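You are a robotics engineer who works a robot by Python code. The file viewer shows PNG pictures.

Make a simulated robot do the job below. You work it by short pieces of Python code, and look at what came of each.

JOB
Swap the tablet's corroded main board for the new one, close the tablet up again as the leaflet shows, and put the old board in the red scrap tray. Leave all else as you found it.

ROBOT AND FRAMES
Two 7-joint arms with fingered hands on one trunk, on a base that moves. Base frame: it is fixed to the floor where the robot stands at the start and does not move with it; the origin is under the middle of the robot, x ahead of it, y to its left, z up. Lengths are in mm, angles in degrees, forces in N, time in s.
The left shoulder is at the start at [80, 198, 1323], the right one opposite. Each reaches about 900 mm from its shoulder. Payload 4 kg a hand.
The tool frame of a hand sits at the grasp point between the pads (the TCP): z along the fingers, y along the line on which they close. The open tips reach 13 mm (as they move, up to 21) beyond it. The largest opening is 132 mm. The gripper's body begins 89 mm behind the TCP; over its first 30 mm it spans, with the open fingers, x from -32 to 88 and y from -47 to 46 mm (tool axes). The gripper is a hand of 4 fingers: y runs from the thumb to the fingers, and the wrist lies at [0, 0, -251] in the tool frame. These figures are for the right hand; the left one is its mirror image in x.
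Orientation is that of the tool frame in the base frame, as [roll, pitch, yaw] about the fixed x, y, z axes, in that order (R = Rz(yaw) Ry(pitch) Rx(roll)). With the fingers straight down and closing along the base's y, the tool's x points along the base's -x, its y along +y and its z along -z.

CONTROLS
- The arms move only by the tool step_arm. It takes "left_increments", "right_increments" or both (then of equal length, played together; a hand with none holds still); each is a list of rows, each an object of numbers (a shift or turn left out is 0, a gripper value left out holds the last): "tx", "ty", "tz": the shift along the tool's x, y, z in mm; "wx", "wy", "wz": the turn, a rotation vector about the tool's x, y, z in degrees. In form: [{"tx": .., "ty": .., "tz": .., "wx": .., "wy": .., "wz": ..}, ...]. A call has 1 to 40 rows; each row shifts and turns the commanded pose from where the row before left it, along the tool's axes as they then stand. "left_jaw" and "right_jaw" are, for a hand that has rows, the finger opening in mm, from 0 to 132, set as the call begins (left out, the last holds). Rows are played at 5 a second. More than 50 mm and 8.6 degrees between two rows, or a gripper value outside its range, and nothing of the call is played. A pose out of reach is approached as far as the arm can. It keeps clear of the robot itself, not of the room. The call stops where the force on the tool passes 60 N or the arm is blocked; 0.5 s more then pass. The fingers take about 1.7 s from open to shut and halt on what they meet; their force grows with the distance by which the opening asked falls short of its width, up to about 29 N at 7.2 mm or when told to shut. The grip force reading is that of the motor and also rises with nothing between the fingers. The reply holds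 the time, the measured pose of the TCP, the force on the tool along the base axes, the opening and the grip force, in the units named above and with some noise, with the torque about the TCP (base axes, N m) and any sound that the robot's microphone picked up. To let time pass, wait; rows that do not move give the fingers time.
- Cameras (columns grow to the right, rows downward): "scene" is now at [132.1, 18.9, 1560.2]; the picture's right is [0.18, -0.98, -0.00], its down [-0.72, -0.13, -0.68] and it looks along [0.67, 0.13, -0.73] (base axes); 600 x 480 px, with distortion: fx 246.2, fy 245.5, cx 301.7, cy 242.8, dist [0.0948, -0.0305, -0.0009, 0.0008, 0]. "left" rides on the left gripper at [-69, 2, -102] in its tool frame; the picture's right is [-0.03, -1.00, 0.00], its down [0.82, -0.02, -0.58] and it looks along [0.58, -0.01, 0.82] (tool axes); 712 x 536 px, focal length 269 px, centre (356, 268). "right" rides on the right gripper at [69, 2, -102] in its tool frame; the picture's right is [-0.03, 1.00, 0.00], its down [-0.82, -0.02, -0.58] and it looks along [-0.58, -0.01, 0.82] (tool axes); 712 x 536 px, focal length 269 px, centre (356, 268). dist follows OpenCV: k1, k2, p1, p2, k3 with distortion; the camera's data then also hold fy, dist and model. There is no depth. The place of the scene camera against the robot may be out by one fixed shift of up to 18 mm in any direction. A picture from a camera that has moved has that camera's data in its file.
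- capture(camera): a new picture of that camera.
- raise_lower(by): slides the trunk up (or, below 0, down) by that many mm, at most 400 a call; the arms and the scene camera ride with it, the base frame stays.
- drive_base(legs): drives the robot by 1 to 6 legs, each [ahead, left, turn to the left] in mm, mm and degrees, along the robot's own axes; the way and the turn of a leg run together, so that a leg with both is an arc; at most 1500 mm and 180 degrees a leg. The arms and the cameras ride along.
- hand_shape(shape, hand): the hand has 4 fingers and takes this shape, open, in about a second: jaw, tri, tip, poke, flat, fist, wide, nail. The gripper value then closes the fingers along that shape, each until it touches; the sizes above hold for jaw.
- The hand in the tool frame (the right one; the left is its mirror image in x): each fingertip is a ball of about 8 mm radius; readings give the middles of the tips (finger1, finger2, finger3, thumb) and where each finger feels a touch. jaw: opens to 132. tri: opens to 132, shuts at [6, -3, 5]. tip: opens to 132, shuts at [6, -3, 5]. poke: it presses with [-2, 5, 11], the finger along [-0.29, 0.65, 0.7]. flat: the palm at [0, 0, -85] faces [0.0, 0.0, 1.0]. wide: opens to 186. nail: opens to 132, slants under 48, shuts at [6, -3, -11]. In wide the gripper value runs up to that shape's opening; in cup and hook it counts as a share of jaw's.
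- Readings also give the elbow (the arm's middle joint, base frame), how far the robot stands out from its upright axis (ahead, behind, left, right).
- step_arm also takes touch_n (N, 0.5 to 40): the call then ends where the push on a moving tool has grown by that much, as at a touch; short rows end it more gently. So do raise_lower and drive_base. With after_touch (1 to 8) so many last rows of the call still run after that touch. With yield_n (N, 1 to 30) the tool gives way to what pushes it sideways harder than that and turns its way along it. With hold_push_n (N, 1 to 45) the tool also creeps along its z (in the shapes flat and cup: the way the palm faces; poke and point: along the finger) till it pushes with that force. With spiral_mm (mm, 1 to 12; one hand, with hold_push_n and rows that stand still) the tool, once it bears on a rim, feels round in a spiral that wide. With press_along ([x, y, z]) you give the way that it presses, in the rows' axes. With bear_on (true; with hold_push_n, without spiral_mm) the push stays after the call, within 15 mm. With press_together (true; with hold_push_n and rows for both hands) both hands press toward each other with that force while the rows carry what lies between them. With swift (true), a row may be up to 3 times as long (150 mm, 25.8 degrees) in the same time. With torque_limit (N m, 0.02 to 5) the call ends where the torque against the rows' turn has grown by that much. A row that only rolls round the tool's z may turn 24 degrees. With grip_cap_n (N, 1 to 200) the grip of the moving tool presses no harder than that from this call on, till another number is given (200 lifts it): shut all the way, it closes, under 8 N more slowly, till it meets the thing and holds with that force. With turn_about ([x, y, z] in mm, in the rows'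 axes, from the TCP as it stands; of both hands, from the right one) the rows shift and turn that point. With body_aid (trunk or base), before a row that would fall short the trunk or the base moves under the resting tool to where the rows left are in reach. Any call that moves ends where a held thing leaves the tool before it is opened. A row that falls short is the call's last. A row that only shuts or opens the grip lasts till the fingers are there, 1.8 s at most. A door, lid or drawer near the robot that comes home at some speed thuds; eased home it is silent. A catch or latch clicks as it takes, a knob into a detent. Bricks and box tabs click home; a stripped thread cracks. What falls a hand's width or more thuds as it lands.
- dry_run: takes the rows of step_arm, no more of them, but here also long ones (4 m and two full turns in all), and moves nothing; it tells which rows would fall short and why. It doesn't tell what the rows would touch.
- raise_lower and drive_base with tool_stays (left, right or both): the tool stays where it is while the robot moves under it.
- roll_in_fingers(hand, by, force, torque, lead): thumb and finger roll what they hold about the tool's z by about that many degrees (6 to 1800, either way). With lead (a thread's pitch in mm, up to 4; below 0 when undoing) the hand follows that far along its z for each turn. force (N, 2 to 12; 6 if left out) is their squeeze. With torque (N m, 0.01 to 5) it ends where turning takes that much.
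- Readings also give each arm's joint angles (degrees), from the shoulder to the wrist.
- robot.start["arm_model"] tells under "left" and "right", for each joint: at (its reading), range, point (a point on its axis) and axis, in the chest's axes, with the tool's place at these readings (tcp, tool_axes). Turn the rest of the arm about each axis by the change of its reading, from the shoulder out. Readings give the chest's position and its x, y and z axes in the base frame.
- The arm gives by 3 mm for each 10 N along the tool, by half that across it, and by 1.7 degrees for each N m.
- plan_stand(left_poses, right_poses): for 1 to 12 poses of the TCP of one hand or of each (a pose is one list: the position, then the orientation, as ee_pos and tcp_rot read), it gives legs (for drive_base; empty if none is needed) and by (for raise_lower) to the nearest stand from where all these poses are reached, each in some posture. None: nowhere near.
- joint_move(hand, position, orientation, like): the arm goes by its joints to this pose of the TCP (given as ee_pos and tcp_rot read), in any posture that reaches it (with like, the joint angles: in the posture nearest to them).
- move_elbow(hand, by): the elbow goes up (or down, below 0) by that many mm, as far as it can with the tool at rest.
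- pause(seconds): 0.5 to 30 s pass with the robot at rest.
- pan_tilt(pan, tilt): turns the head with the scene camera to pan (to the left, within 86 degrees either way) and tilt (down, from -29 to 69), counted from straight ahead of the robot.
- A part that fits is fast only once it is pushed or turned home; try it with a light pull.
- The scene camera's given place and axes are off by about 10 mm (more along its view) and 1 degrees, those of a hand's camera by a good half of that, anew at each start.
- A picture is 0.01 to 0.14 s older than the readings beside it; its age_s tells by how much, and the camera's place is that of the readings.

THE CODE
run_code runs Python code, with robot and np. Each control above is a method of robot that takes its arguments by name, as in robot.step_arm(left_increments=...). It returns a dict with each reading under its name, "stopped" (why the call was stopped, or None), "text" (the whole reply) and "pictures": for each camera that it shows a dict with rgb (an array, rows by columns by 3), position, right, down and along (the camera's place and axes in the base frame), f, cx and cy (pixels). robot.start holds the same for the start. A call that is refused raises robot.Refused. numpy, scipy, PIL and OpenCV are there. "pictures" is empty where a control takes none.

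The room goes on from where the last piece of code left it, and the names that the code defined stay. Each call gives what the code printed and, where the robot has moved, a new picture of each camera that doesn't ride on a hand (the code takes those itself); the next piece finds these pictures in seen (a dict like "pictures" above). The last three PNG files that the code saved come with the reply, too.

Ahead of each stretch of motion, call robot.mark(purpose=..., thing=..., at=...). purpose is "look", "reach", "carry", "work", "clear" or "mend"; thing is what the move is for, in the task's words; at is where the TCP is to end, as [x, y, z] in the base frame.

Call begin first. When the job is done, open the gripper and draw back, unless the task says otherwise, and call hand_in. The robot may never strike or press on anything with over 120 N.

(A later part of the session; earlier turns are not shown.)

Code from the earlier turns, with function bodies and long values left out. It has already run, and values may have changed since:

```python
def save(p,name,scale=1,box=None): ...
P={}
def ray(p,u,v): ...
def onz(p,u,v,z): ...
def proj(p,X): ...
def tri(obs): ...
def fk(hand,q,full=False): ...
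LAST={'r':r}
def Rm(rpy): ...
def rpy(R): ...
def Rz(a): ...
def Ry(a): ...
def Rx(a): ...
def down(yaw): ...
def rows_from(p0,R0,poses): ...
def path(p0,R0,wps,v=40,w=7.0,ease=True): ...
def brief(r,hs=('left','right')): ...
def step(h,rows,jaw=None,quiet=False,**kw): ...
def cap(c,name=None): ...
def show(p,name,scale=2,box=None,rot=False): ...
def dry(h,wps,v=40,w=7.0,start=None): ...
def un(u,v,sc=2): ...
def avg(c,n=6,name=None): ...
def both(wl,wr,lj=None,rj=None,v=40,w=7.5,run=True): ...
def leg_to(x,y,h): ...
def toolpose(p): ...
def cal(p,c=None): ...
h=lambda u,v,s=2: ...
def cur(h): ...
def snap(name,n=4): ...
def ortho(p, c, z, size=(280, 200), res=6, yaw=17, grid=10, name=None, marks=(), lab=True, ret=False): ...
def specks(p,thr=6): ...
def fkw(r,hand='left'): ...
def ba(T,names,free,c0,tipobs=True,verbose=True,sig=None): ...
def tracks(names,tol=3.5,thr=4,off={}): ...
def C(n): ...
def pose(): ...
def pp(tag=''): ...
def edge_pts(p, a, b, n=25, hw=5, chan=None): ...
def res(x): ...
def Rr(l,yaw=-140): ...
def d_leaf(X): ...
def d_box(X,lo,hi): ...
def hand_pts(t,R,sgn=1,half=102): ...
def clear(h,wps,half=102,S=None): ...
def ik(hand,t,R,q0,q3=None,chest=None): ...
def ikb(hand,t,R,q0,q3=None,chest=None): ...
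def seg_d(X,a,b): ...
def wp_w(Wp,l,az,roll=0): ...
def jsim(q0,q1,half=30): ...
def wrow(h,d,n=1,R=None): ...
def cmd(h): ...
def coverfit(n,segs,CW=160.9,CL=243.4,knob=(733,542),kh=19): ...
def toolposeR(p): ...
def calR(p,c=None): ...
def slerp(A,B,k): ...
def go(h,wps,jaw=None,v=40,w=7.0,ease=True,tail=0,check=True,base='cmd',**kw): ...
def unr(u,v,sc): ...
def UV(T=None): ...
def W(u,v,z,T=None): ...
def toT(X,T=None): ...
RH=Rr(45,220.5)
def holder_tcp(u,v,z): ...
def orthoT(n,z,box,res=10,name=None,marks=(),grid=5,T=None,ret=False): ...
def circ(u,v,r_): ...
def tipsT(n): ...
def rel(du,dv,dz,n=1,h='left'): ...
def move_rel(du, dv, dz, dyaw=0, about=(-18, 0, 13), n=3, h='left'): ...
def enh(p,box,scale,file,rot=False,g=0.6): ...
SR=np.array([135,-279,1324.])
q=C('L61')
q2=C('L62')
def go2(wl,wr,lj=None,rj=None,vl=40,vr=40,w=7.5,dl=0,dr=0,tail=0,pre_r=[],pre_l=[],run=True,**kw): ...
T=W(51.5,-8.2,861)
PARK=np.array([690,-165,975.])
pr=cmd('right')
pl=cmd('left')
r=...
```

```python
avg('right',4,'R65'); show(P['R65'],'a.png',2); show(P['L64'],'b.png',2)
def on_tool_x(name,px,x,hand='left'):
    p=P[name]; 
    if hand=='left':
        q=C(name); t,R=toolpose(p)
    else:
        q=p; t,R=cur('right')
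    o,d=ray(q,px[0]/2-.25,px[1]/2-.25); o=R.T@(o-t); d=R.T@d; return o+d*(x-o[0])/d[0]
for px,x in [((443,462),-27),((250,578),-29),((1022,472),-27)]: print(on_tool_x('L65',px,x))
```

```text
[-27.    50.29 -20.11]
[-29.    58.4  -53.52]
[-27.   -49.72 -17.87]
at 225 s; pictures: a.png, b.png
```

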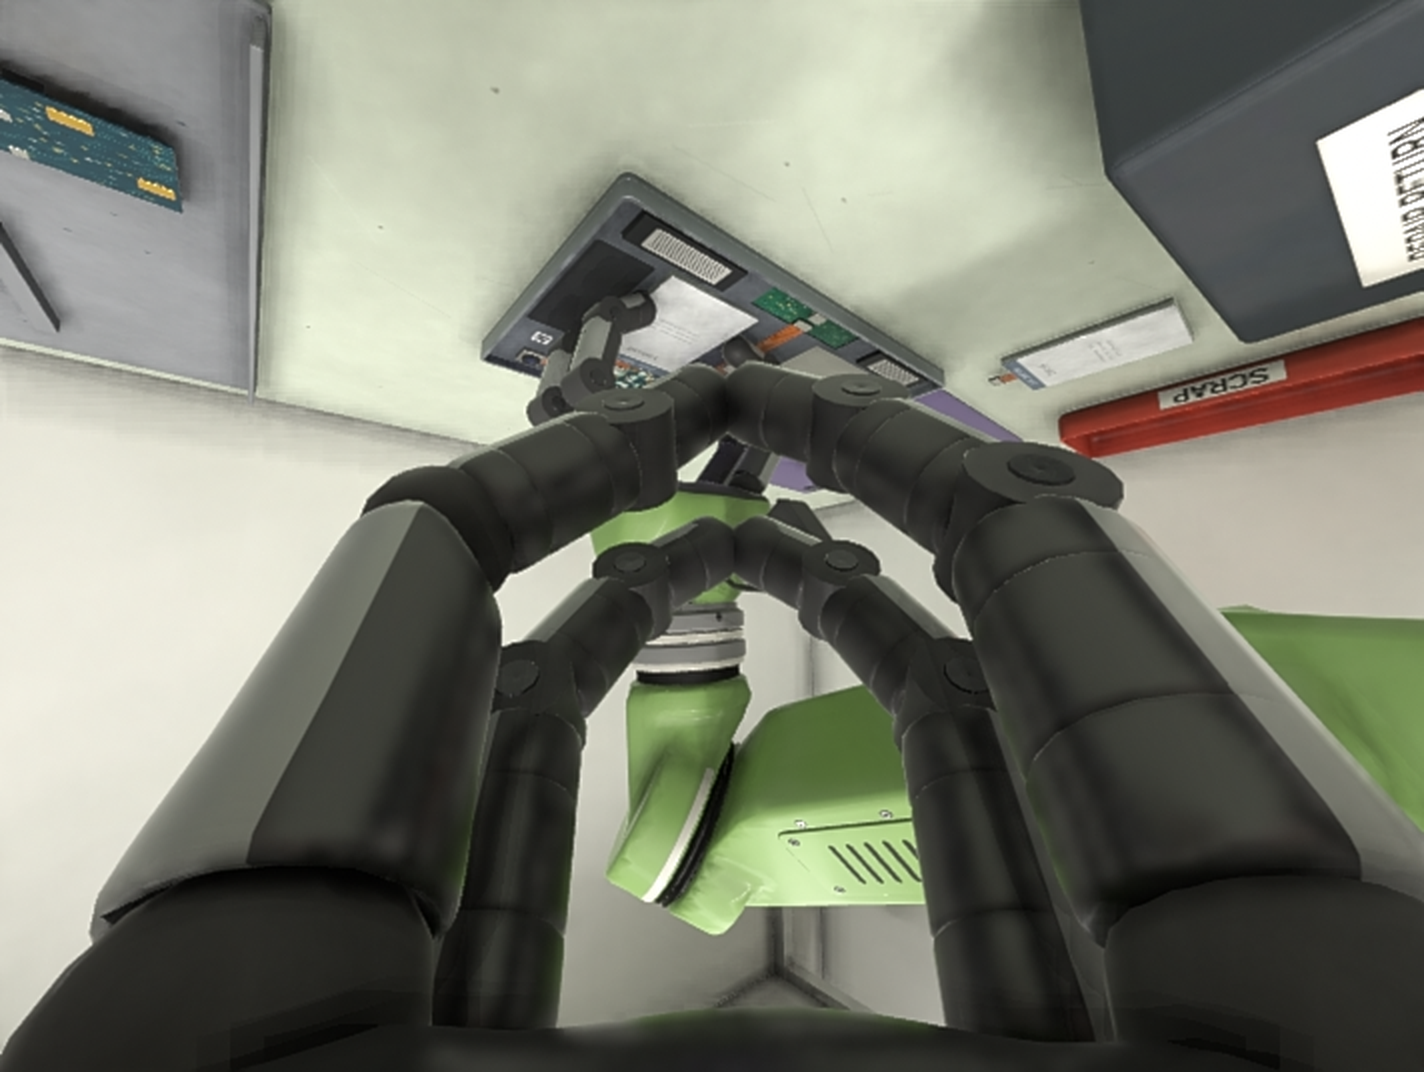

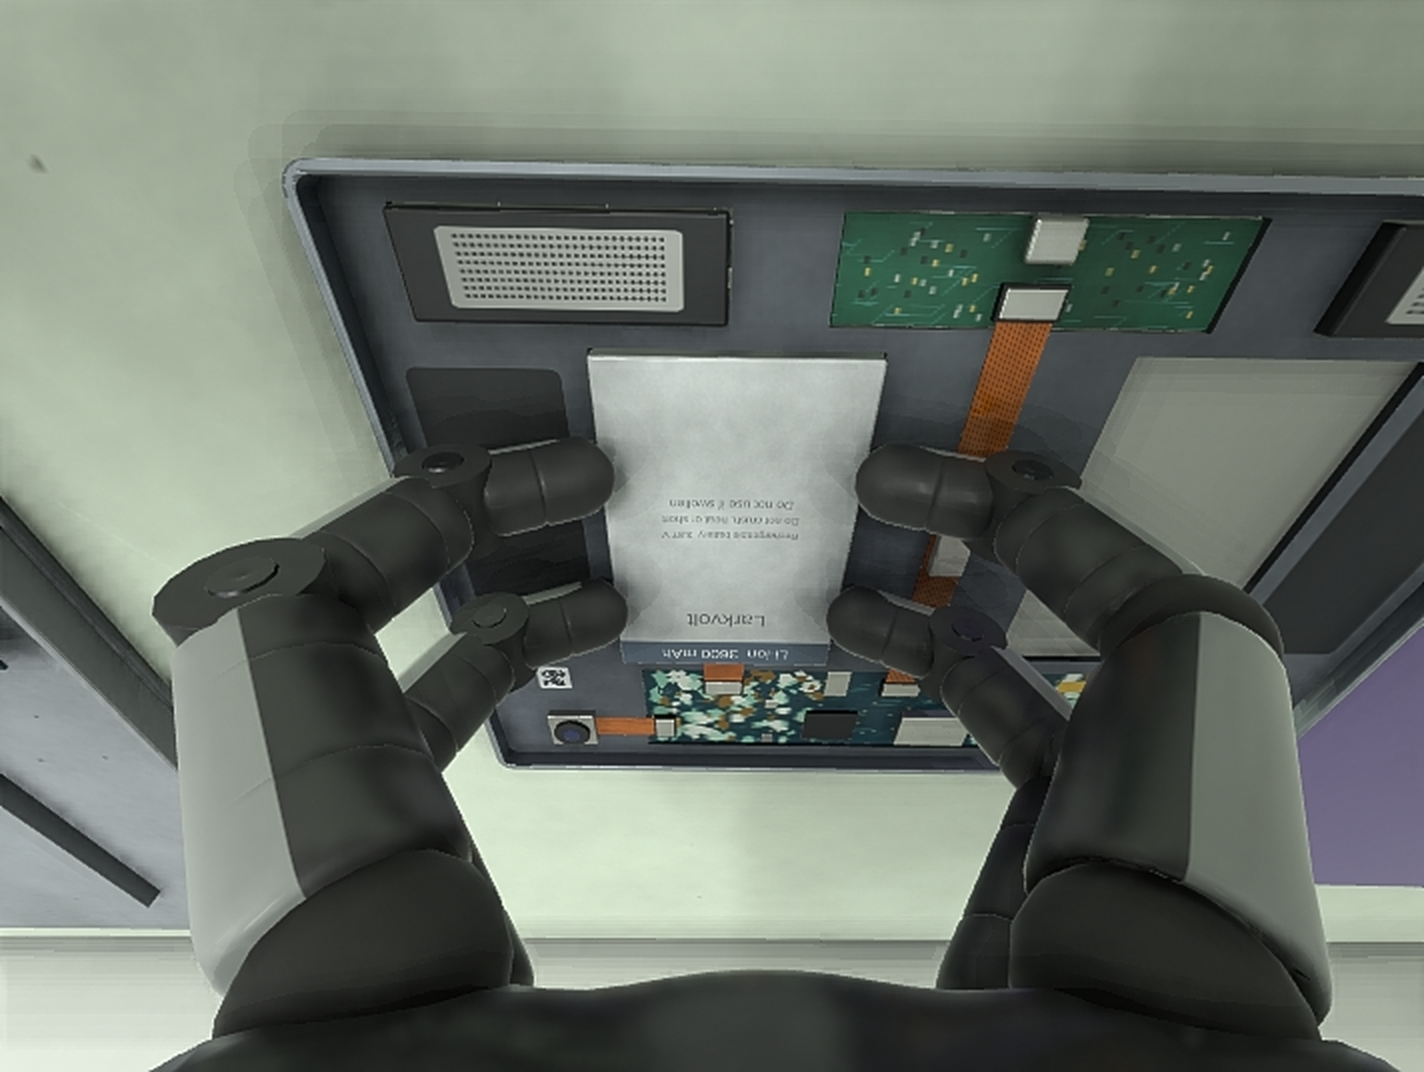

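```python
for px,x in [((622,403),27),((857,386),27),((1040,466),29)]: print(on_tool_x('R65',px,x,'right'))
def hand_model(kind,w=None,sgn=-1):
    # list of (point, radius) in the tool frame
    if kind=='nail':
        a=w/2+8
        if w<=50: chain=[(a,-10,8),(a+19,-17,10),(a*0.75+34,-52,12),(24,-100,15)]
        else: chain=[(a,-6,8),(a+17,-17,10),(a*0.75+33,-52,12),(24,-100,15)]
    elif kind=='tip':
        chain=[(6,5,8),(19,-10,10),(38,-42,12),(24,-100,15)]
    pts=[]
    for x in(-18,18):
        for s in(-1,1):
            for (y0,z0,r0),(y1,z1,r1) in zip(chain[:-1],chain[1:]):
                for k in np.linspace(0,1,5): pts.append(([x,s*(y0+(y1-y0)*k),z0+(z1-z0)*k],r0+(r1-r0)*k))
    pts+=[([0,0,-125],48),([sgn*69,0,-108],24),([sgn*50,0,-115],26),([0,0,-180],45),([0,0,-251],55)]
    return np.array([p for p,_ in pts],float),np.array([r_ for _,r_ in pts],float)
def gap(tl,Rl,wl,tr,Rr_):
    A,ra=hand_model('nail',wl,-1); B,rb=hand_model('tip',sgn=1)
    A=tl+A@Rl.T; B=tr+B@Rr_.T
    D=np.linalg.norm(A[:,None]-B[None],axis=2)-ra[:,None]-rb[None]; i,j=np.unravel_index(D.argmin(),D.shape)
    return round(float(D.min()),1),i,j
tl=cur('left')[0]
for u in (96,104,110):
    for v in (-44,-50,-56,-62,-66):
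        z=845 if v>-54 else 848.5
        t=holder_tcp(u,v,z)
        print(u,v,gap(tl,down(-2.25),48,t,RH),gap(tl+[0,0,20],down(-2.25),48,t,RH)[0],min(d_leaf(X)-r_ for X,r_ in hand_pts(t,RH,1,45)).round(0))
```

```text
[ 27.   -18.21   2.64]
[27.   30.21  8.92]
[ 29.    47.7  -31.27]
96 -44 (-14.7, np.int64(24), np.int64(6)) -12.3 15.0
96 -50 (-19.9, np.int64(24), np.int64(6)) -16.7 13.0
96 -56 (-17.7, np.int64(24), np.int64(6)) -16.0 12.0
96 -62 (-11.9, np.int64(24), np.int64(6)) -10.5 11.0
96 -66 (-7.9, np.int64(24), np.int64(6)) -6.6 11.0
104 -44 (-12.8, np.int64(23), np.int64(4)) -12.2 7.0
104 -50 (-18.3, np.int64(23), np.int64(4)) -16.0 6.0
104 -56 (-16.4, np.int64(24), np.int64(4)) -15.9 4.0
104 -62 (-11.5, np.int64(24), np.int64(4)) -10.0 3.0
104 -66 (-7.8, np.int64(24), np.int64(4)) -6.1 3.0
110 -44 (-11.9, np.int64(23), np.int64(3)) -14.0 2.0
110 -50 (-16.4, np.int64(23), np.int64(3)) -16.6 0.0
110 -56 (-16.3, np.int64(23), np.int64(2)) -13.4 -2.0
110 -62 (-10.3, np.int64(23), np.int64(2)) -8.4 -3.0
110 -66 (-6.5, np.int64(23), np.int64(3)) -4.7 -3.0
at 225 s; pictures: none, as the robot has not moved
```

```python
def hand_model(kind,w=None,sgn=-1):
    if kind=='nail':
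        a=w/2+8
        if w<=50: chain=[(a,-10,8),(a+18.5,-18,10),(a*0.75+34,-53,12),(24,-100,15)]
        else: chain=[(a,-6,8),(a+17,-17,10),(a*0.75+33,-52,12),(24,-100,15)]
    elif kind=='tip':
        chain=[(6,5,8),(22,-7,10),(41,-39,12),(24,-100,15)]
    pts=[]
    for x in(-18,18):
        for s in(-1,1):
            for (y0,z0,r0),(y1,z1,r1) in zip(chain[:-1],chain[1:]):
                for k in np.linspace(0,1,5): pts.append(([x,s*(y0+(y1-y0)*k),z0+(z1-z0)*k],r0+(r1-r0)*k))
    pts+=[([0,0,-125],48),([sgn*69,0,-108],24),([sgn*50,0,-115],26),([0,0,-180],45),([0,0,-251],55)]
    return np.array([p for p,_ in pts],float),np.array([r_ for _,r_ in pts],float)
def hold_tcp(u,v,z,R): return W(u,v,z+8.3)-R@np.array([18,0,5.])
def env(t,R):
    pts=hand_pts(t,R,1,45); Wr=t-251*R[:,2]
    pts+=[(Wr+(SR-Wr)*k-np.array([0,0,200*k]),52) for k in(0.15,0.3,0.45)]
    return min(d_leaf(X)-r_ for X,r_ in pts),min(d_box(X,(495,-115,840),(635,8,925))-r_ for X,r_ in pts),np.linalg.norm(Wr-SR)
res=[]
for dv in (0,17):
  tl2=tl+dv*UV()[1]
  for u in (60,75,90,104):
    for v in (-50,-62,-68):
      for lean in (35,45,52):
        for az in (180,195,210,220,235,250):
            R=Rr(lean,az); t=hold_tcp(u,v,845 if v>-54 else 848.5,R)
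            g=min(gap(tl2,down(-2.25),48,t,R)[0],gap(tl2+[0,0,12],down(-2.25),48,t,R)[0]); e=env(t,R)
            if e[0]>5 and e[1]>8 and e[2]<635: res.append((g,dv,u,v,lean,az,np.round(e).tolist()))
for dv in (0,17):
    for x in sorted([x for x in res if x[1]==dv],reverse=True)[:10]: print(x)
```

```text
(1.7, 0, 60, -68, 52, 210, [61.0, 23.0, 565.0])
(0.1, 0, 75, -68, 52, 210, [47.0, 27.0, 562.0])
(-1.0, 0, 90, -68, 52, 195, [80.0, 18.0, 551.0])
(-2.3, 0, 104, -68, 52, 195, [67.0, 24.0, 548.0])
(-2.3, 0, 75, -62, 52, 195, [94.0, 12.0, 559.0])
(-3.3, 0, 104, -68, 52, 210, [18.0, 42.0, 558.0])
(-3.4, 0, 60, -68, 45, 210, [72.0, 27.0, 572.0])
(-3.5, 0, 60, -68, 52, 220, [33.0, 34.0, 577.0])
(-3.9, 0, 90, -68, 52, 210, [32.0, 34.0, 560.0])
(-4.1, 0, 75, -68, 52, 220, [18.0, 39.0, 575.0])
(18.4, 17, 60, -68, 52, 210, [61.0, 23.0, 565.0])
(15.8, 17, 75, -68, 52, 210, [47.0, 27.0, 562.0])
(14.6, 17, 90, -68, 52, 195, [80.0, 18.0, 551.0])
(14.3, 17, 104, -68, 52, 195, [67.0, 24.0, 548.0])
(13.4, 17, 60, -68, 52, 220, [33.0, 34.0, 577.0])
(13.3, 17, 104, -68, 52, 210, [18.0, 42.0, 558.0])
(12.8, 17, 90, -68, 52, 210, [32.0, 34.0, 560.0])
(12.5, 17, 60, -62, 52, 210, [61.0, 29.0, 570.0])
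(12.2, 17, 75, -68, 52, 220, [18.0, 39.0, 575.0])
(11.8, 17, 75, -68, 45, 210, [57.0, 36.0, 569.0])
at 225 s; pictures: none, as the robot has not moved
```

```python
tl2=W(51.5,8,846)
for u,v in ((42,-64),(42,-61),(30,-60)):
  for lean,az in ((45,205),(45,212),(45,220.5),(50,212),(50,220)):
    R=Rr(lean,az); t=hold_tcp(u,v,845,R)
    print(u,v,lean,az,t.round(0),gap(tl2,down(-2.25),48,t,R),gap(tl2+[0,0,12],down(-2.25),48,t,R),np.round(env(t,R)))
RH2=Rr(47,216); t=hold_tcp(42,-63,845,RH2)
wr=[((725,-118,915),RH2),(t+[-14,-12,16],None),(t+[0,0,3],None)]
for p_,R_ in path(*cur('right'),wr,30,7): print(p_.round(0),gap(tl2,down(-2.25),55,p_,R_),np.round(env(p_,R_)))
print(dry('right',wr))
```

```text
42 -64 45 205 [786. -70. 870.] (3.4, np.int64(61), np.int64(12)) (6.5, np.int64(61), np.int64(60)) [103.  15. 578.]
42 -64 45 212 [785. -69. 870.] (2.9, np.int64(61), np.int64(12)) (5.3, np.int64(61), np.int64(60)) [ 85.  25. 583.]
42 -64 45 220.5 [784. -68. 870.] (2.4, np.int64(61), np.int64(13)) (3.9, np.int64(61), np.int64(60)) [ 65.  40. 592.]
42 -64 50 212 [784. -70. 870.] (8.6, np.int64(61), np.int64(12)) (15.0, np.int64(61), np.int64(60)) [ 76.  23. 577.]
42 -64 50 220 [783. -69. 870.] (8.0, np.int64(61), np.int64(12)) (13.7, np.int64(61), np.int64(60)) [ 55.  36. 587.]
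42 -61 45 205 [789. -71. 870.] (2.5, np.int64(61), np.int64(13)) (3.7, np.int64(61), np.int64(60)) [103.  18. 581.]
42 -61 45 212 [788. -70. 870.] (2.0, np.int64(61), np.int64(13)) (2.7, np.int64(61), np.int64(60)) [ 84.  28. 585.]
42 -61 45 220.5 [787. -68. 870.] (1.2, np.int64(61), np.int64(60)) (1.5, np.int64(61), np.int64(60)) [ 65.  43. 595.]
42 -61 50 212 [787. -70. 870.] (7.9, np.int64(61), np.int64(12)) (12.4, np.int64(61), np.int64(60)) [ 76.  26. 580.]
42 -61 50 220 [786. -69. 870.] (7.7, np.int64(61), np.int64(12)) (11.4, np.int64(61), np.int64(60)) [ 55.  39. 589.]
30 -60 45 205 [790. -59. 870.] (-7.0, np.int64(61), np.int64(13)) (-0.8, np.int64(61), np.int64(13)) [114.  19. 585.]
30 -60 45 212 [790. -58. 870.] (-8.4, np.int64(61), np.int64(13)) (-3.1, np.int64(61), np.int64(60)) [ 96.  26. 589.]
30 -60 45 220.5 [789. -57. 870.] (-9.5, np.int64(61), np.int64(13)) (-5.9, np.int64(61), np.int64(60)) [ 77.  39. 598.]
30 -60 50 212 [789. -58. 870.] (-1.3, np.int64(61), np.int64(12)) (5.8, np.int64(61), np.int64(13)) [ 88.  24. 583.]
30 -60 50 220 [788. -58. 870.] (-1.7, np.int64(61), np.int64(13)) (4.0, np.int64(61), np.int64(60)) [ 67.  37. 592.]
[ 692. -161.  969.] (71.5, np.int64(61), np.int64(15)) [ 44.  38. 456.]
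[ 699. -149.  953.] (56.8, np.int64(61), np.int64(0)) [ 47.  23. 467.]
[ 711. -134.  933.] (38.7, np.int64(61), np.int64(0)) [ 50.  17. 485.]
[ 725. -118.  915.] (24.7, np.int64(61), np.int64(0)) [ 48.   5. 504.]
[ 744. -102.  902.] (15.1, np.int64(61), np.int64(2)) [ 49.  19. 529.]
[765. -87. 891.] (11.4, np.int64(61), np.int64(7)) [ 56.  28. 555.]
[779. -75. 880.] (7.1, np.int64(61), np.int64(12)) [ 65.  30. 574.]
[785. -69. 873.] (3.1, np.int64(61), np.int64(12)) [ 71.  32. 584.]
(7, 'every row is in reach')
at 225 s; pictures: scene
```

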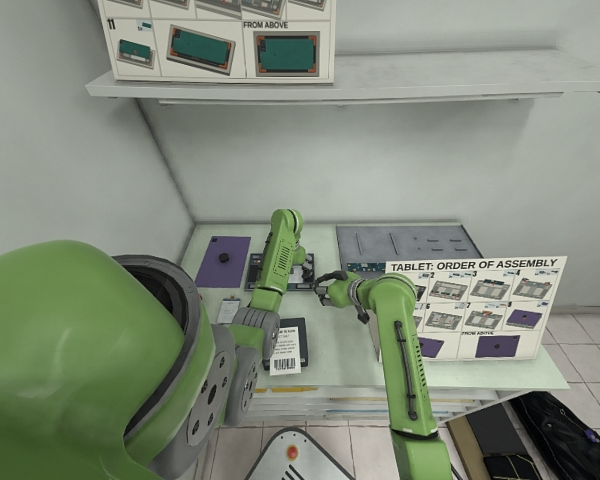

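```python
RH2=Rr(51,212); t=hold_tcp(62,-65,848.5,RH2)
wr=[((728,-140,925),RH2),(t+[-14,-12,16],None),(t+[0,0,3],None)]
for p_,R_ in path(*cur('right'),wr,30,7): print(p_.round(0),gap(tl2,down(-2.25),55,p_,R_),np.round(env(p_,R_)))
print(gap(tl2,down(-2.25),48,t,RH2),gap(tl2+[0,0,12],down(-2.25),48,t,RH2), t, t+RH2@[69,0,-108])
print(dry('right',wr))
```

```text
[ 694. -164.  970.] (72.0, np.int64(61), np.int64(15)) [ 42.  41. 456.]
[ 704. -157.  955.] (58.1, np.int64(61), np.int64(15)) [ 41.  31. 466.]
[ 718. -148.  937.] (41.0, np.int64(61), np.int64(15)) [ 44.  23. 481.]
[ 733. -136.  920.] (26.7, np.int64(61), np.int64(15)) [ 41.  12. 499.]
[ 748. -121.  906.] (16.0, np.int64(61), np.int64(17)) [ 39.  23. 521.]
[ 764. -106.  893.] (13.6, np.int64(61), np.int64(21)) [ 44.  27. 542.]
[776. -96. 883.] (16.6, np.int64(61), np.int64(22)) [ 51.  28. 559.]
[782. -90. 877.] (15.4, np.int64(26), np.int64(8)) [ 55.  30. 568.]
(15.4, np.int64(26), np.int64(8)) (18.0, np.int64(26), np.int64(9)) [782.03 -90.32 873.94] [ 674.03 -157.8   888.28]
(6, 'every row is in reach')
at 225 s; pictures: scene
```

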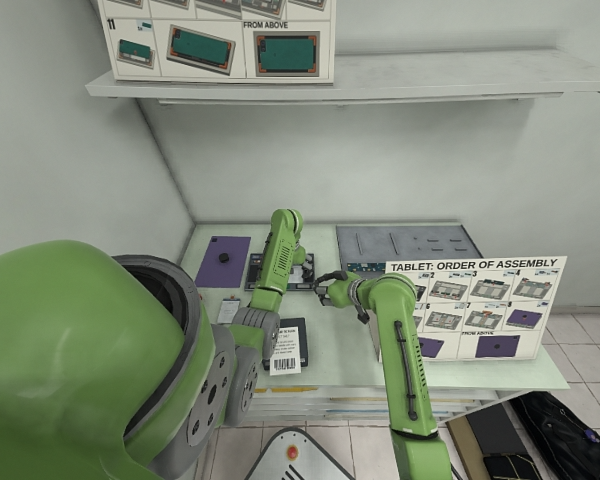

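```python
robot.mark(purpose="mend",thing="right battery",at=list(W(51.5,8,847)))
pl=cmd('left'); print(pl,toT(pl))
Rl0=cur('left')[1]
Rcmd=Rl0@Rx(-1.3)   # commanded roll is a little beyond the loaded one
p0=pl; T=W(51.2,7,857)
rl=rows_from(p0,Rcmd,path(p0,Rcmd,[(np.r_[p0[:2],854],down(-2.25)),(T,None)],12,3,ease=False))
pr=cmd('right'); rr=[{}]*1+rows_from(pr,cur('right')[1],path(pr,cur('right')[1],[((728,-140,925),RH2),(t+[-14,-12,18],None),(t+[0,0,5],None)],32,7))
n=max(len(rl),len(rr))+1; rl+=[{}]*(n-len(rl)); rr+=[{}]*(n-len(rr))
tx=robot.dry_run(left_increments=rl,right_increments=rr)['text']; print(tx)
if 'every row is in reach' in tx:
    r=robot.step_arm(left_increments=rl,right_increments=rr,left_jaw=55); LAST['r']=r; brief(r)
    snap('L66'); print(tipsT('L66')); show(P['L66'],'a.png',2); avg('right',4,'R66'); show(P['R66'],'b.png',2)
    orthoT('L66',848.5,(-30,125,-85,80),7,'c.png',grid=10)
```

```text
[830.23 -85.46 843.96] [ 51.07 -10.88 843.96]
every row is in reach
left fingertips at the last pose, as now bent (base frame): [[829.0, -119.0, 865.0], [865.0, -120.0, 865.0], [868.0, -58.0, 868.0], [832.0, -56.0, 867.0]]
right fingertips at the last pose, as now bent (base frame): [[774.0, -91.0, 862.0], [793.0, -77.0, 890.0], [798.0, -86.0, 890.0], [780.0, -100.0, 862.0]]
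left pos [847.2, -86.8, 856.8] rot [-179.9, -0.1, -2.6] F [-1.1, 0.5, -0.4] T [0.0, 0.0, -0.01] w 55.8 gf 0.1 q [23.7, 18.2, 18.6, 69.6, 129.6, 134.9, 51.5] elbow [551.7, -13.1, 1056.0]
right pos [781.7, -90.5, 877.3] rot [179.8, 51.4, -148.3] F [0.7, 0.2, -0.6] T [0.05, -0.02, 0.05] w 0.2 gf 5.9 q [-47.7, 14.4, 28.3, 48.0, 38.5, -51.5, -109.0] elbow [310.1, -251.6, 1070.3]
t 227.7 stopped None ["left joints allow a turn about the tool's z of: [230.0, -120.0]", "right joints allow a turn about the tool's z of: [300.0, -60.0]"]
[[ 83.51 -11.04 861.65]
 [ 83.54  25.46 862.13]
 [ 12.84  26.6  861.48]
 [ 13.11  -9.6  861.5 ]]
at 228 s; pictures: scene, a.png, b.png, c.png
```

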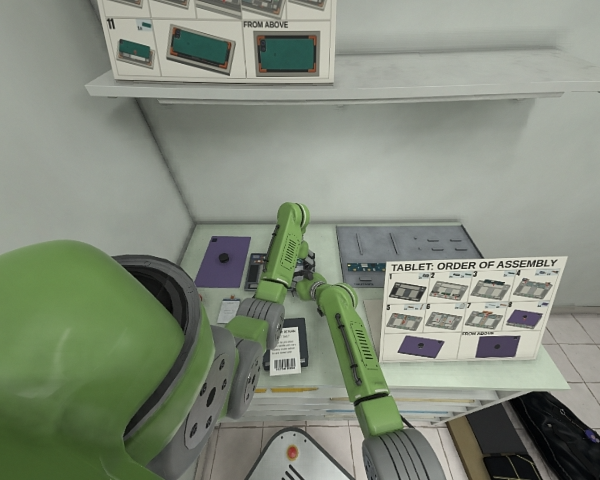

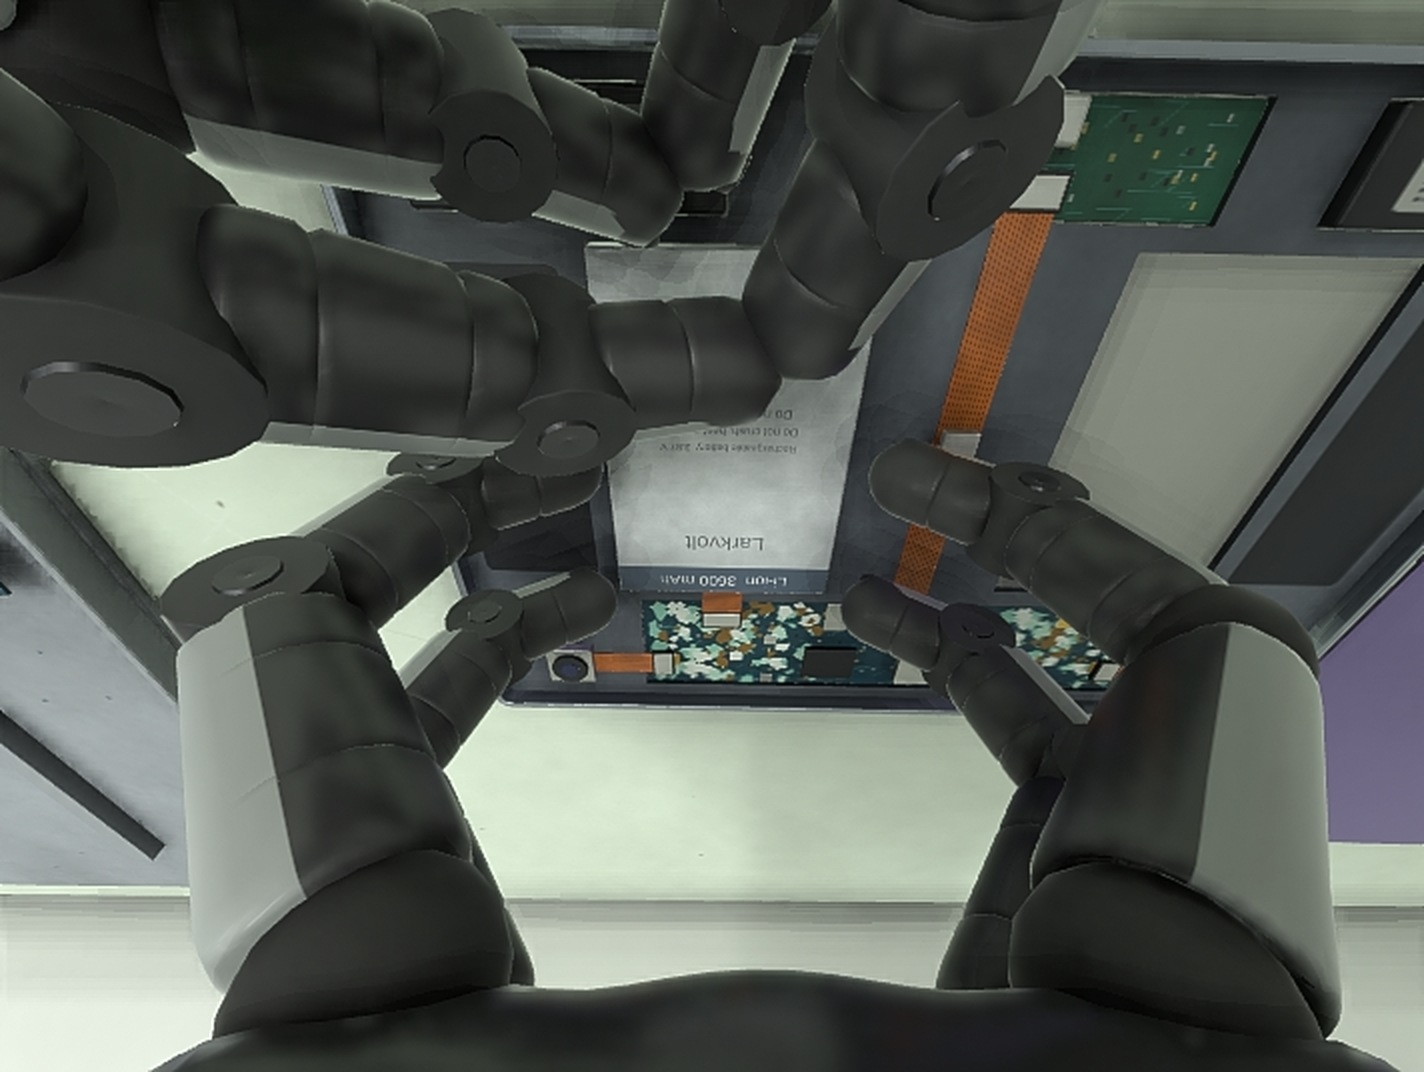

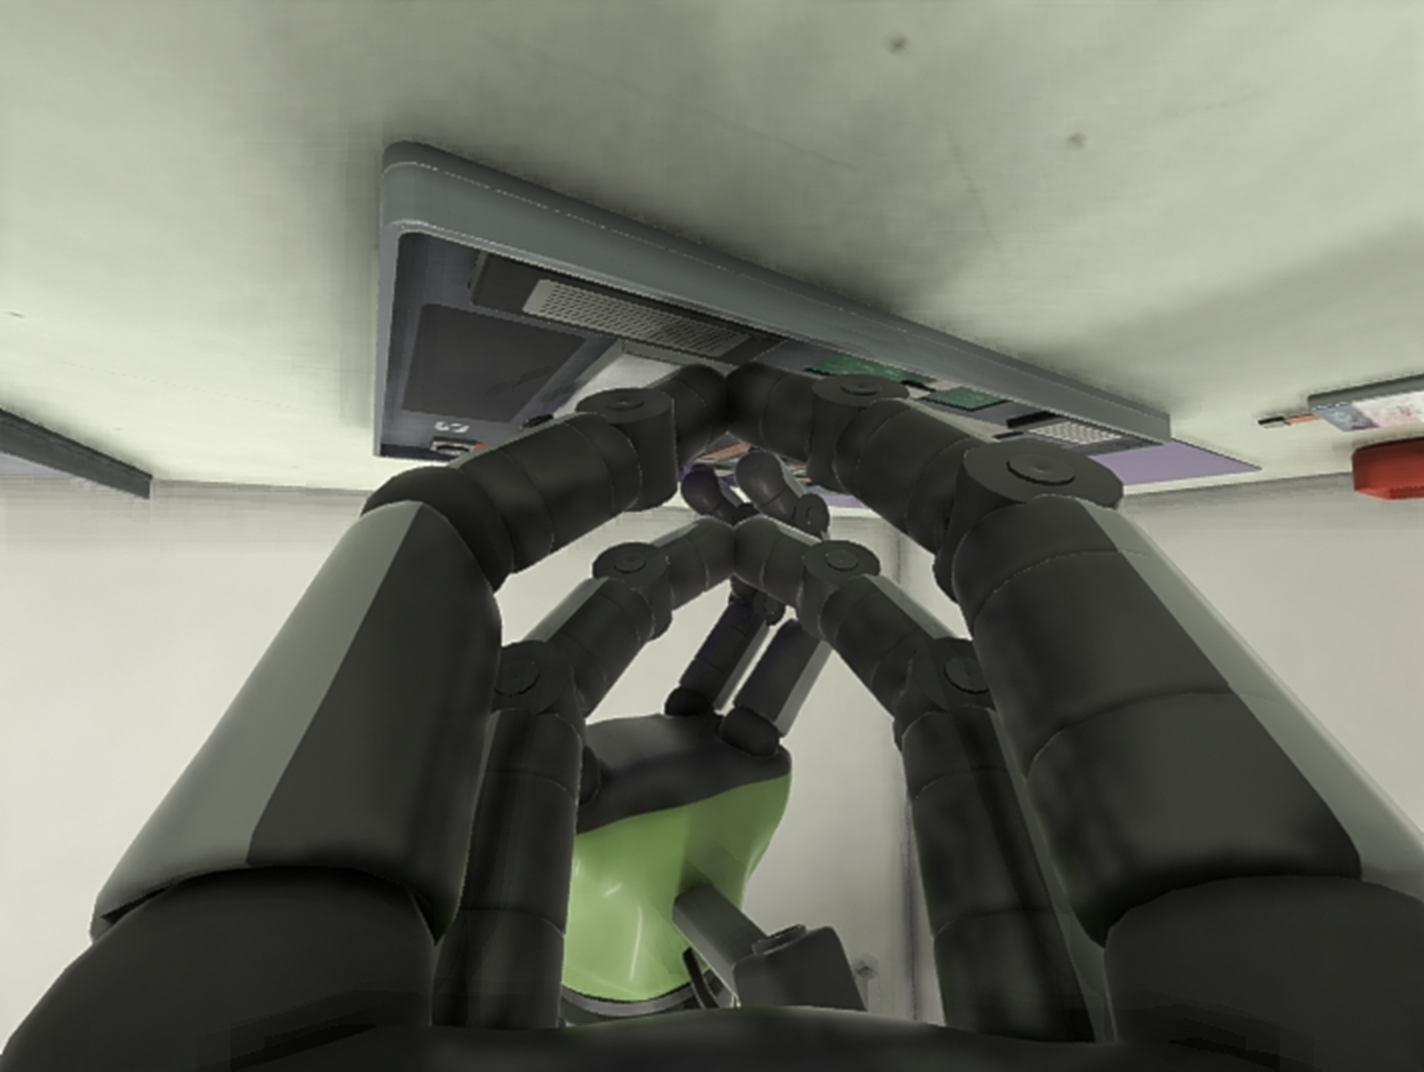

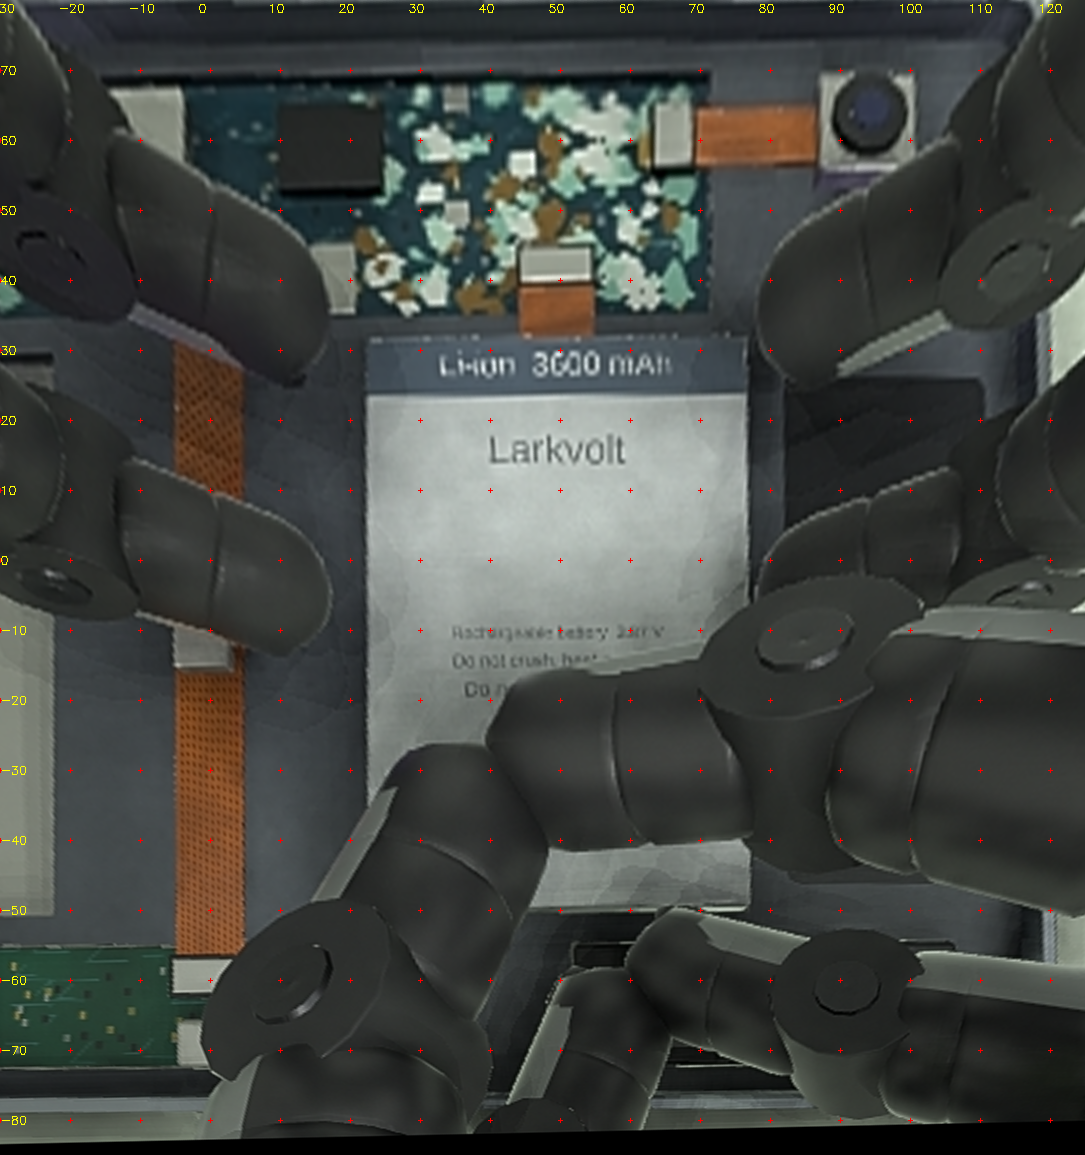

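```python
robot.mark(purpose="work",thing="tablet frame",at=list(hold_tcp(62,-68,848.5,RH2)))
Rr0=cur('right')[1]; DN2=list(Rr0.T@np.array([0,0,-1.]))
r=step('right',rel(0,-3,-3,1,'right')+[{}]*7,hold_push_n=18,press_along=DN2,bear_on=True); print(r['right_fingertips'],r.get('right_touch'))
robot.mark(purpose="reach",thing="right battery",at=list(W(51.5,7,847)))
r=step('left',rel(1.2,-1.5,-5,1)+[{}]*6,hold_push_n=9); print(r['left_fingertips'],r.get('left_touch'))
r=step('left',[{}]*5,jaw=20,hold_push_n=9,grip_cap_n=22); print(r['left_fingertips'],r.get('left_touch'),r['right_ft_force'])
snap('L67'); print(tipsT('L67')); show(P['L67'],'a.png',2)
```

```text
right pos [781.2, -91.5, 875.4] rot [-179.8, 52.2, -148.2] F [-2.4, -1.7, 17.9] T [-0.08, 0.08, 0.02] w 0.2 gf 5.7 q [-47.8, 14.8, 27.2, 47.6, 38.6, -49.4, -110.4] elbow [311.5, -250.3, 1066.4]
t 229.5 stopped None ["right joints allow a turn about the tool's z of: [300.0, -60.0]"]
[[18.3, 4.0, 5.1], [-18.0, 6.2, 5.9], [-18.4, -5.6, 5.9], [18.1, -7.0, 4.5]] [[21.4, 0.5, 11.2], None, None, None]
left pos [846.8, -88.0, 847.5] rot [-179.8, -0.3, -2.4] F [0.4, 1.8, 8.6] T [0.05, 0.04, 0.03] w 54.7 gf 0.1 q [23.5, 19.0, 16.8, 68.9, 131.6, 131.8, 53.7] elbow [551.7, -11.3, 1054.9]
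t 231.3 stopped None ["left joints allow a turn about the tool's z of: [230.0, -120.0]"]
[[-18.5, 34.8, -6.2], [18.0, 34.7, -6.7], [18.9, -36.0, -6.0], [-17.3, -35.6, -6.0]] [[-20.0, 32.6, 3.3], [17.7, 33.6, 2.9], [16.7, -32.6, 3.0], [-20.8, -33.6, 3.3]]
left pos [845.2, -87.7, 845.8] rot [-179.7, -0.2, -2.2] F [-2.9, 2.5, 7.8] T [0.14, 0.1, 0.0] w 49.8 gf 12.3 q [23.4, 19.2, 16.5, 68.6, 131.8, 131.3, 54.2] elbow [551.7, -11.3, 1054.9]
t 232.8 stopped None ["left joints allow a turn about the tool's z of: [230.0, -120.0]"]
[[-17.8, 31.9, -10.3], [18.1, 31.0, -9.6], [17.9, -31.7, -9.3], [-17.7, -32.1, -9.6]] [[-20.3, 28.0, -1.6], [15.7, 27.5, -1.5], [19.8, -29.3, -1.4], [-17.1, -28.0, -2.0]] [0.0, 0.4, 17.7]
[[ 84.79 -13.52 854.38]
 [ 84.    22.39 853.83]
 [ 21.3   22.37 853.8 ]
 [ 20.79 -13.23 853.96]]
at 233 s; pictures: scene, a.png
```

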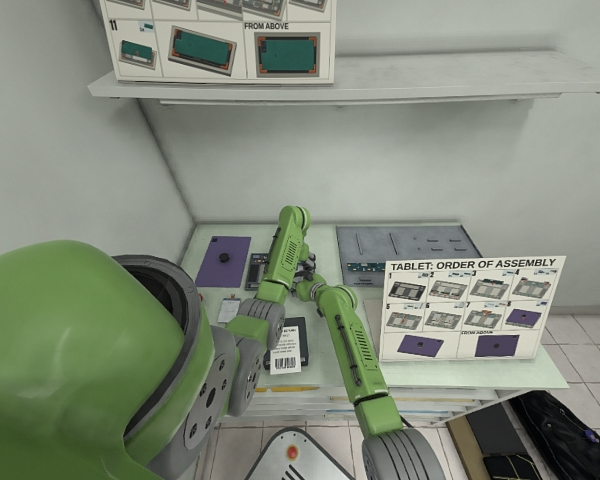

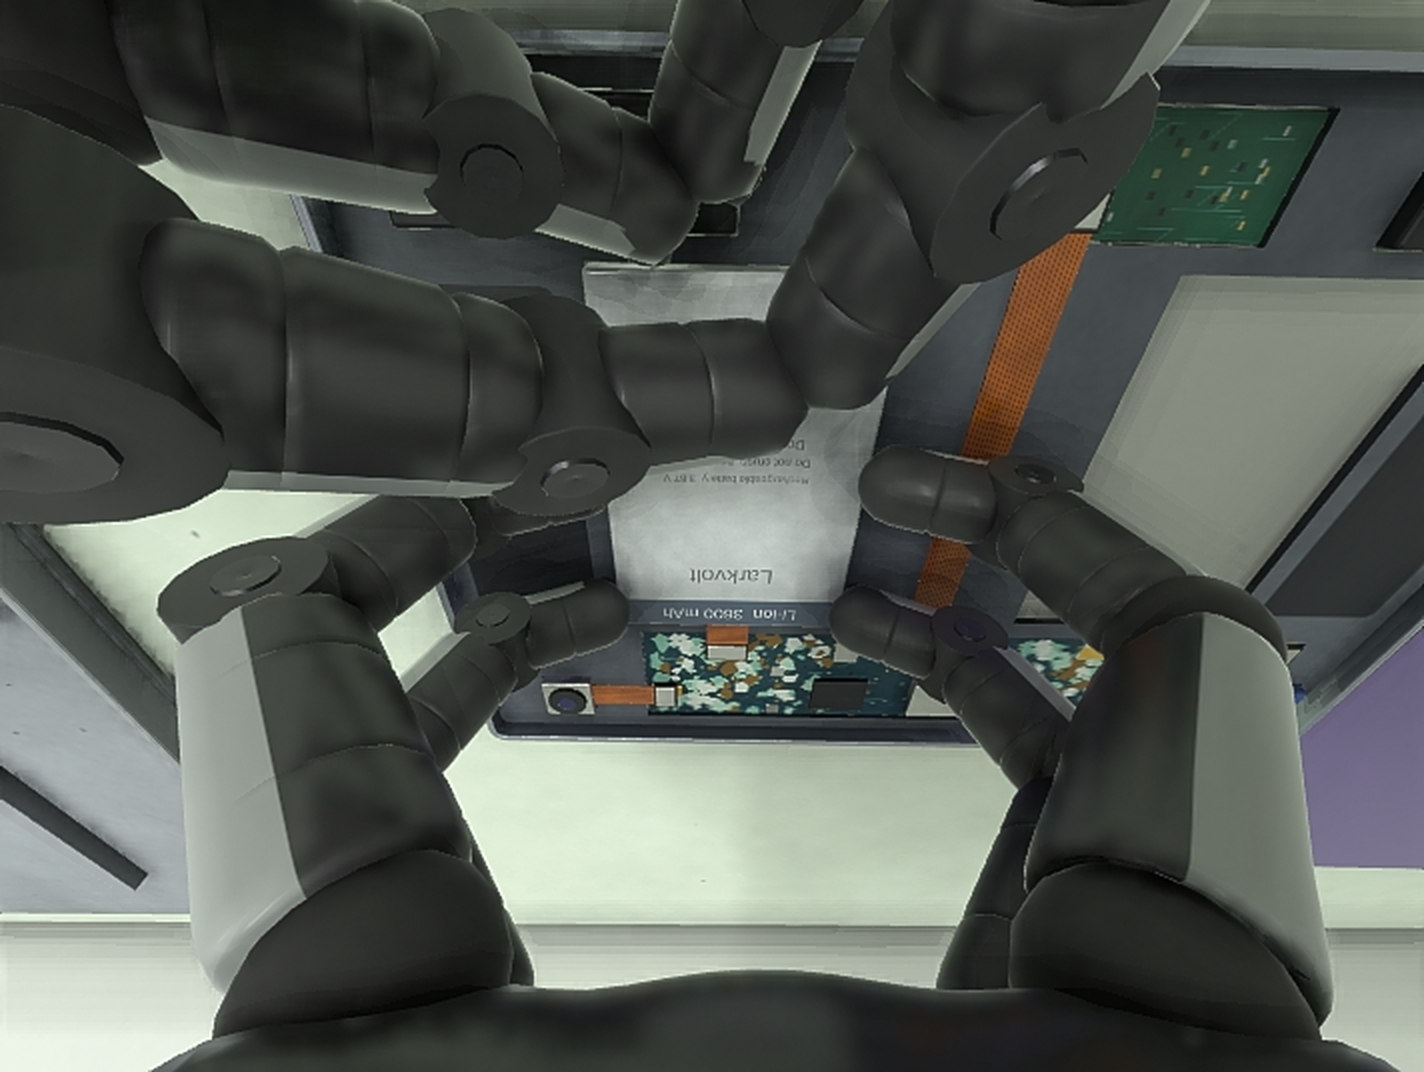

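```python
robot.mark(purpose="work",thing="right battery",at=list(W(51.5,6,853)))
rows=rel(0,0,3,2)+[dict(x,wy=-0.4) for x in rel(0,0.5,7,4)]+[{}]
r=step('left',rows); print(r['left_fingertips'],r.get('left_touch'),r['right_ft_force'],r['right_ee_pos'])
snap('L68'); print(tipsT('L68')); show(P['L68'],'a.png',2)
```

```text
left pos [845.4, -88.0, 850.4] rot [179.7, 1.5, -2.4] F [-0.4, 0.3, -0.7] T [-0.04, -0.01, 0.04] w 50.6 gf 21.5 q [23.8, 20.1, 17.3, 67.1, 130.7, 134.3, 51.8] elbow [556.5, -11.5, 1058.9]
t 235.0 stopped None ["left joints allow a turn about the tool's z of: [230.0, -120.0]", 'heard: pop']
[[-17.8, 30.9, -9.0], [18.3, 31.1, -8.0], [17.9, -31.7, -9.3], [-18.6, -31.6, -8.5]] [[-20.5, 28.4, -1.2], [16.5, 28.3, -1.1], [21.0, -28.0, -0.7], [-15.7, -27.6, -0.4]] [-3.0, -0.4, 18.1] [781.5, -91.8, 875.4]
[[ 83.94 -13.01 859.37]
 [ 84.34  23.05 857.4 ]
 [ 21.54  23.03 858.47]
 [ 21.43 -13.48 858.65]]
at 235 s; pictures: scene, a.png
```

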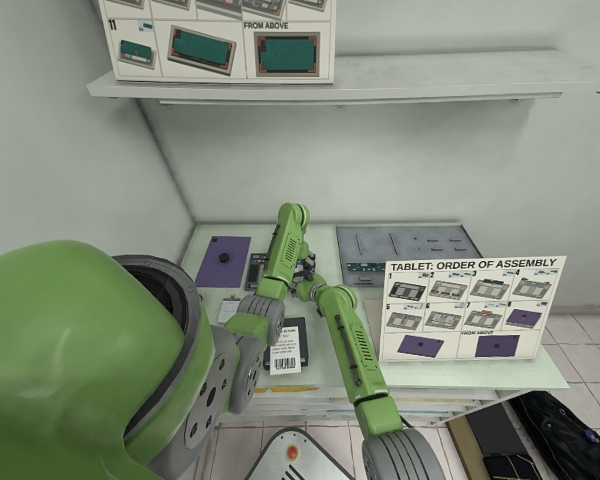

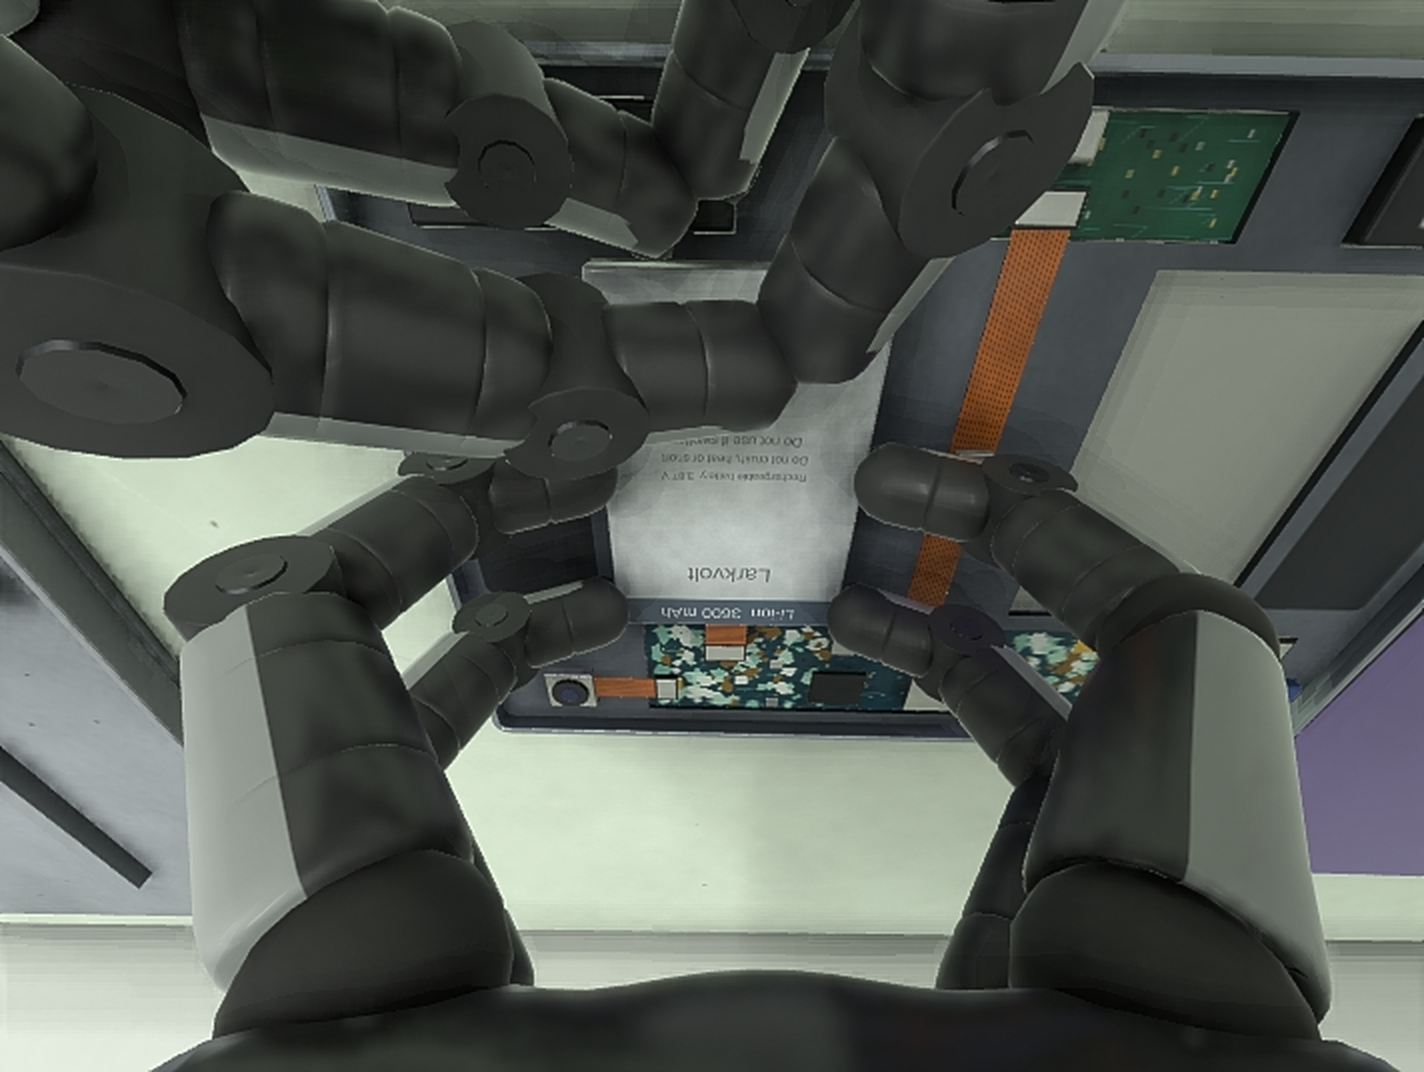

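```python
P['batR_held']=P['L68']
def gaps(wps,wl,v=30):
    tr,Rr_=cur('right'); return [gap(p_,R_,wl,tr,Rr_)[0] for p_,R_ in path(cmd('left'),cur('left')[1],wps,v,7)]
p0=cmd('left')
wps=[(p0+[7,3,9],None),(p0+[4,50,16],down(-2.25)),((800,25,868),None),((720,42,857),None),((711,42,849),None)]
g=gaps(wps,48); print(g)
if min(g)>9:
    robot.mark(purpose="carry",thing="right battery",at=[711,42,843.5])
    r=go('left',wps,v=30); print(r['left_fingertips'],r.get('left_touch'))
    snap('L69',3); show(P['L69'],'a.png',2)
    if not r['stopped']:
        r=step('left',rel(0,0,-9,4),touch_n=2); print(r['left_fingertips'],r.get('left_touch'))
```

```text
[24.2, 16.5, 15.4, 15.3, 18.2, 21.8, 21.8, 26.8, 27.4, 30.4]
left pos [709.1, 39.4, 850.6] rot [-179.5, 0.0, -1.9] F [-0.4, -0.3, -0.5] T [0.0, -0.02, -0.01] w 50.6 gf 22.2 q [38.7, -15.8, 33.3, 94.8, 120.2, 147.0, 27.5] elbow [411.4, 31.3, 1018.6]
t 237.4 stopped None ["left joints allow a turn about the tool's z of: [210.0, -150.0]"]
[[-17.8, 30.9, -9.0], [18.3, 31.1, -8.0], [18.5, -30.7, -8.8], [-18.6, -31.6, -8.5]] [[-20.9, 28.6, -1.1], [17.1, 28.4, -1.1], [19.6, -28.1, -1.0], [-16.0, -27.5, 0.2]]
left pos [709.9, 40.8, 843.2] rot [-179.7, 0.2, -2.2] F [0.2, 0.5, -0.3] T [-0.02, 0.04, 0.0] w 50.6 gf 21.7 q [39.1, -14.8, 31.7, 94.3, 121.7, 145.2, 28.6] elbow [413.2, 35.8, 1017.8]
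t 238.8 stopped stopped in row 4 (left hand): the force on the tool changed by as much as was asked; the commanded pose now lies on the row's line, as far along as the tool got ["left joints allow a turn about the tool's z of: [210.0, -150.0]", "stopped in row 4 (left hand): the force on the tool changed by as much as was asked; the commanded pose now lies on the row's line, as far along as the tool got"]
[[-17.8, 30.9, -9.0], [18.3, 31.1, -8.0], [18.0, -31.8, -9.9], [-18.6, -31.6, -8.5]] [[-19.9, 28.2, -1.5], [17.3, 27.7, -0.5], [19.7, -27.9, -1.6], [-16.5, -27.7, -1.4]]
at 239 s; pictures: scene, a.png
```

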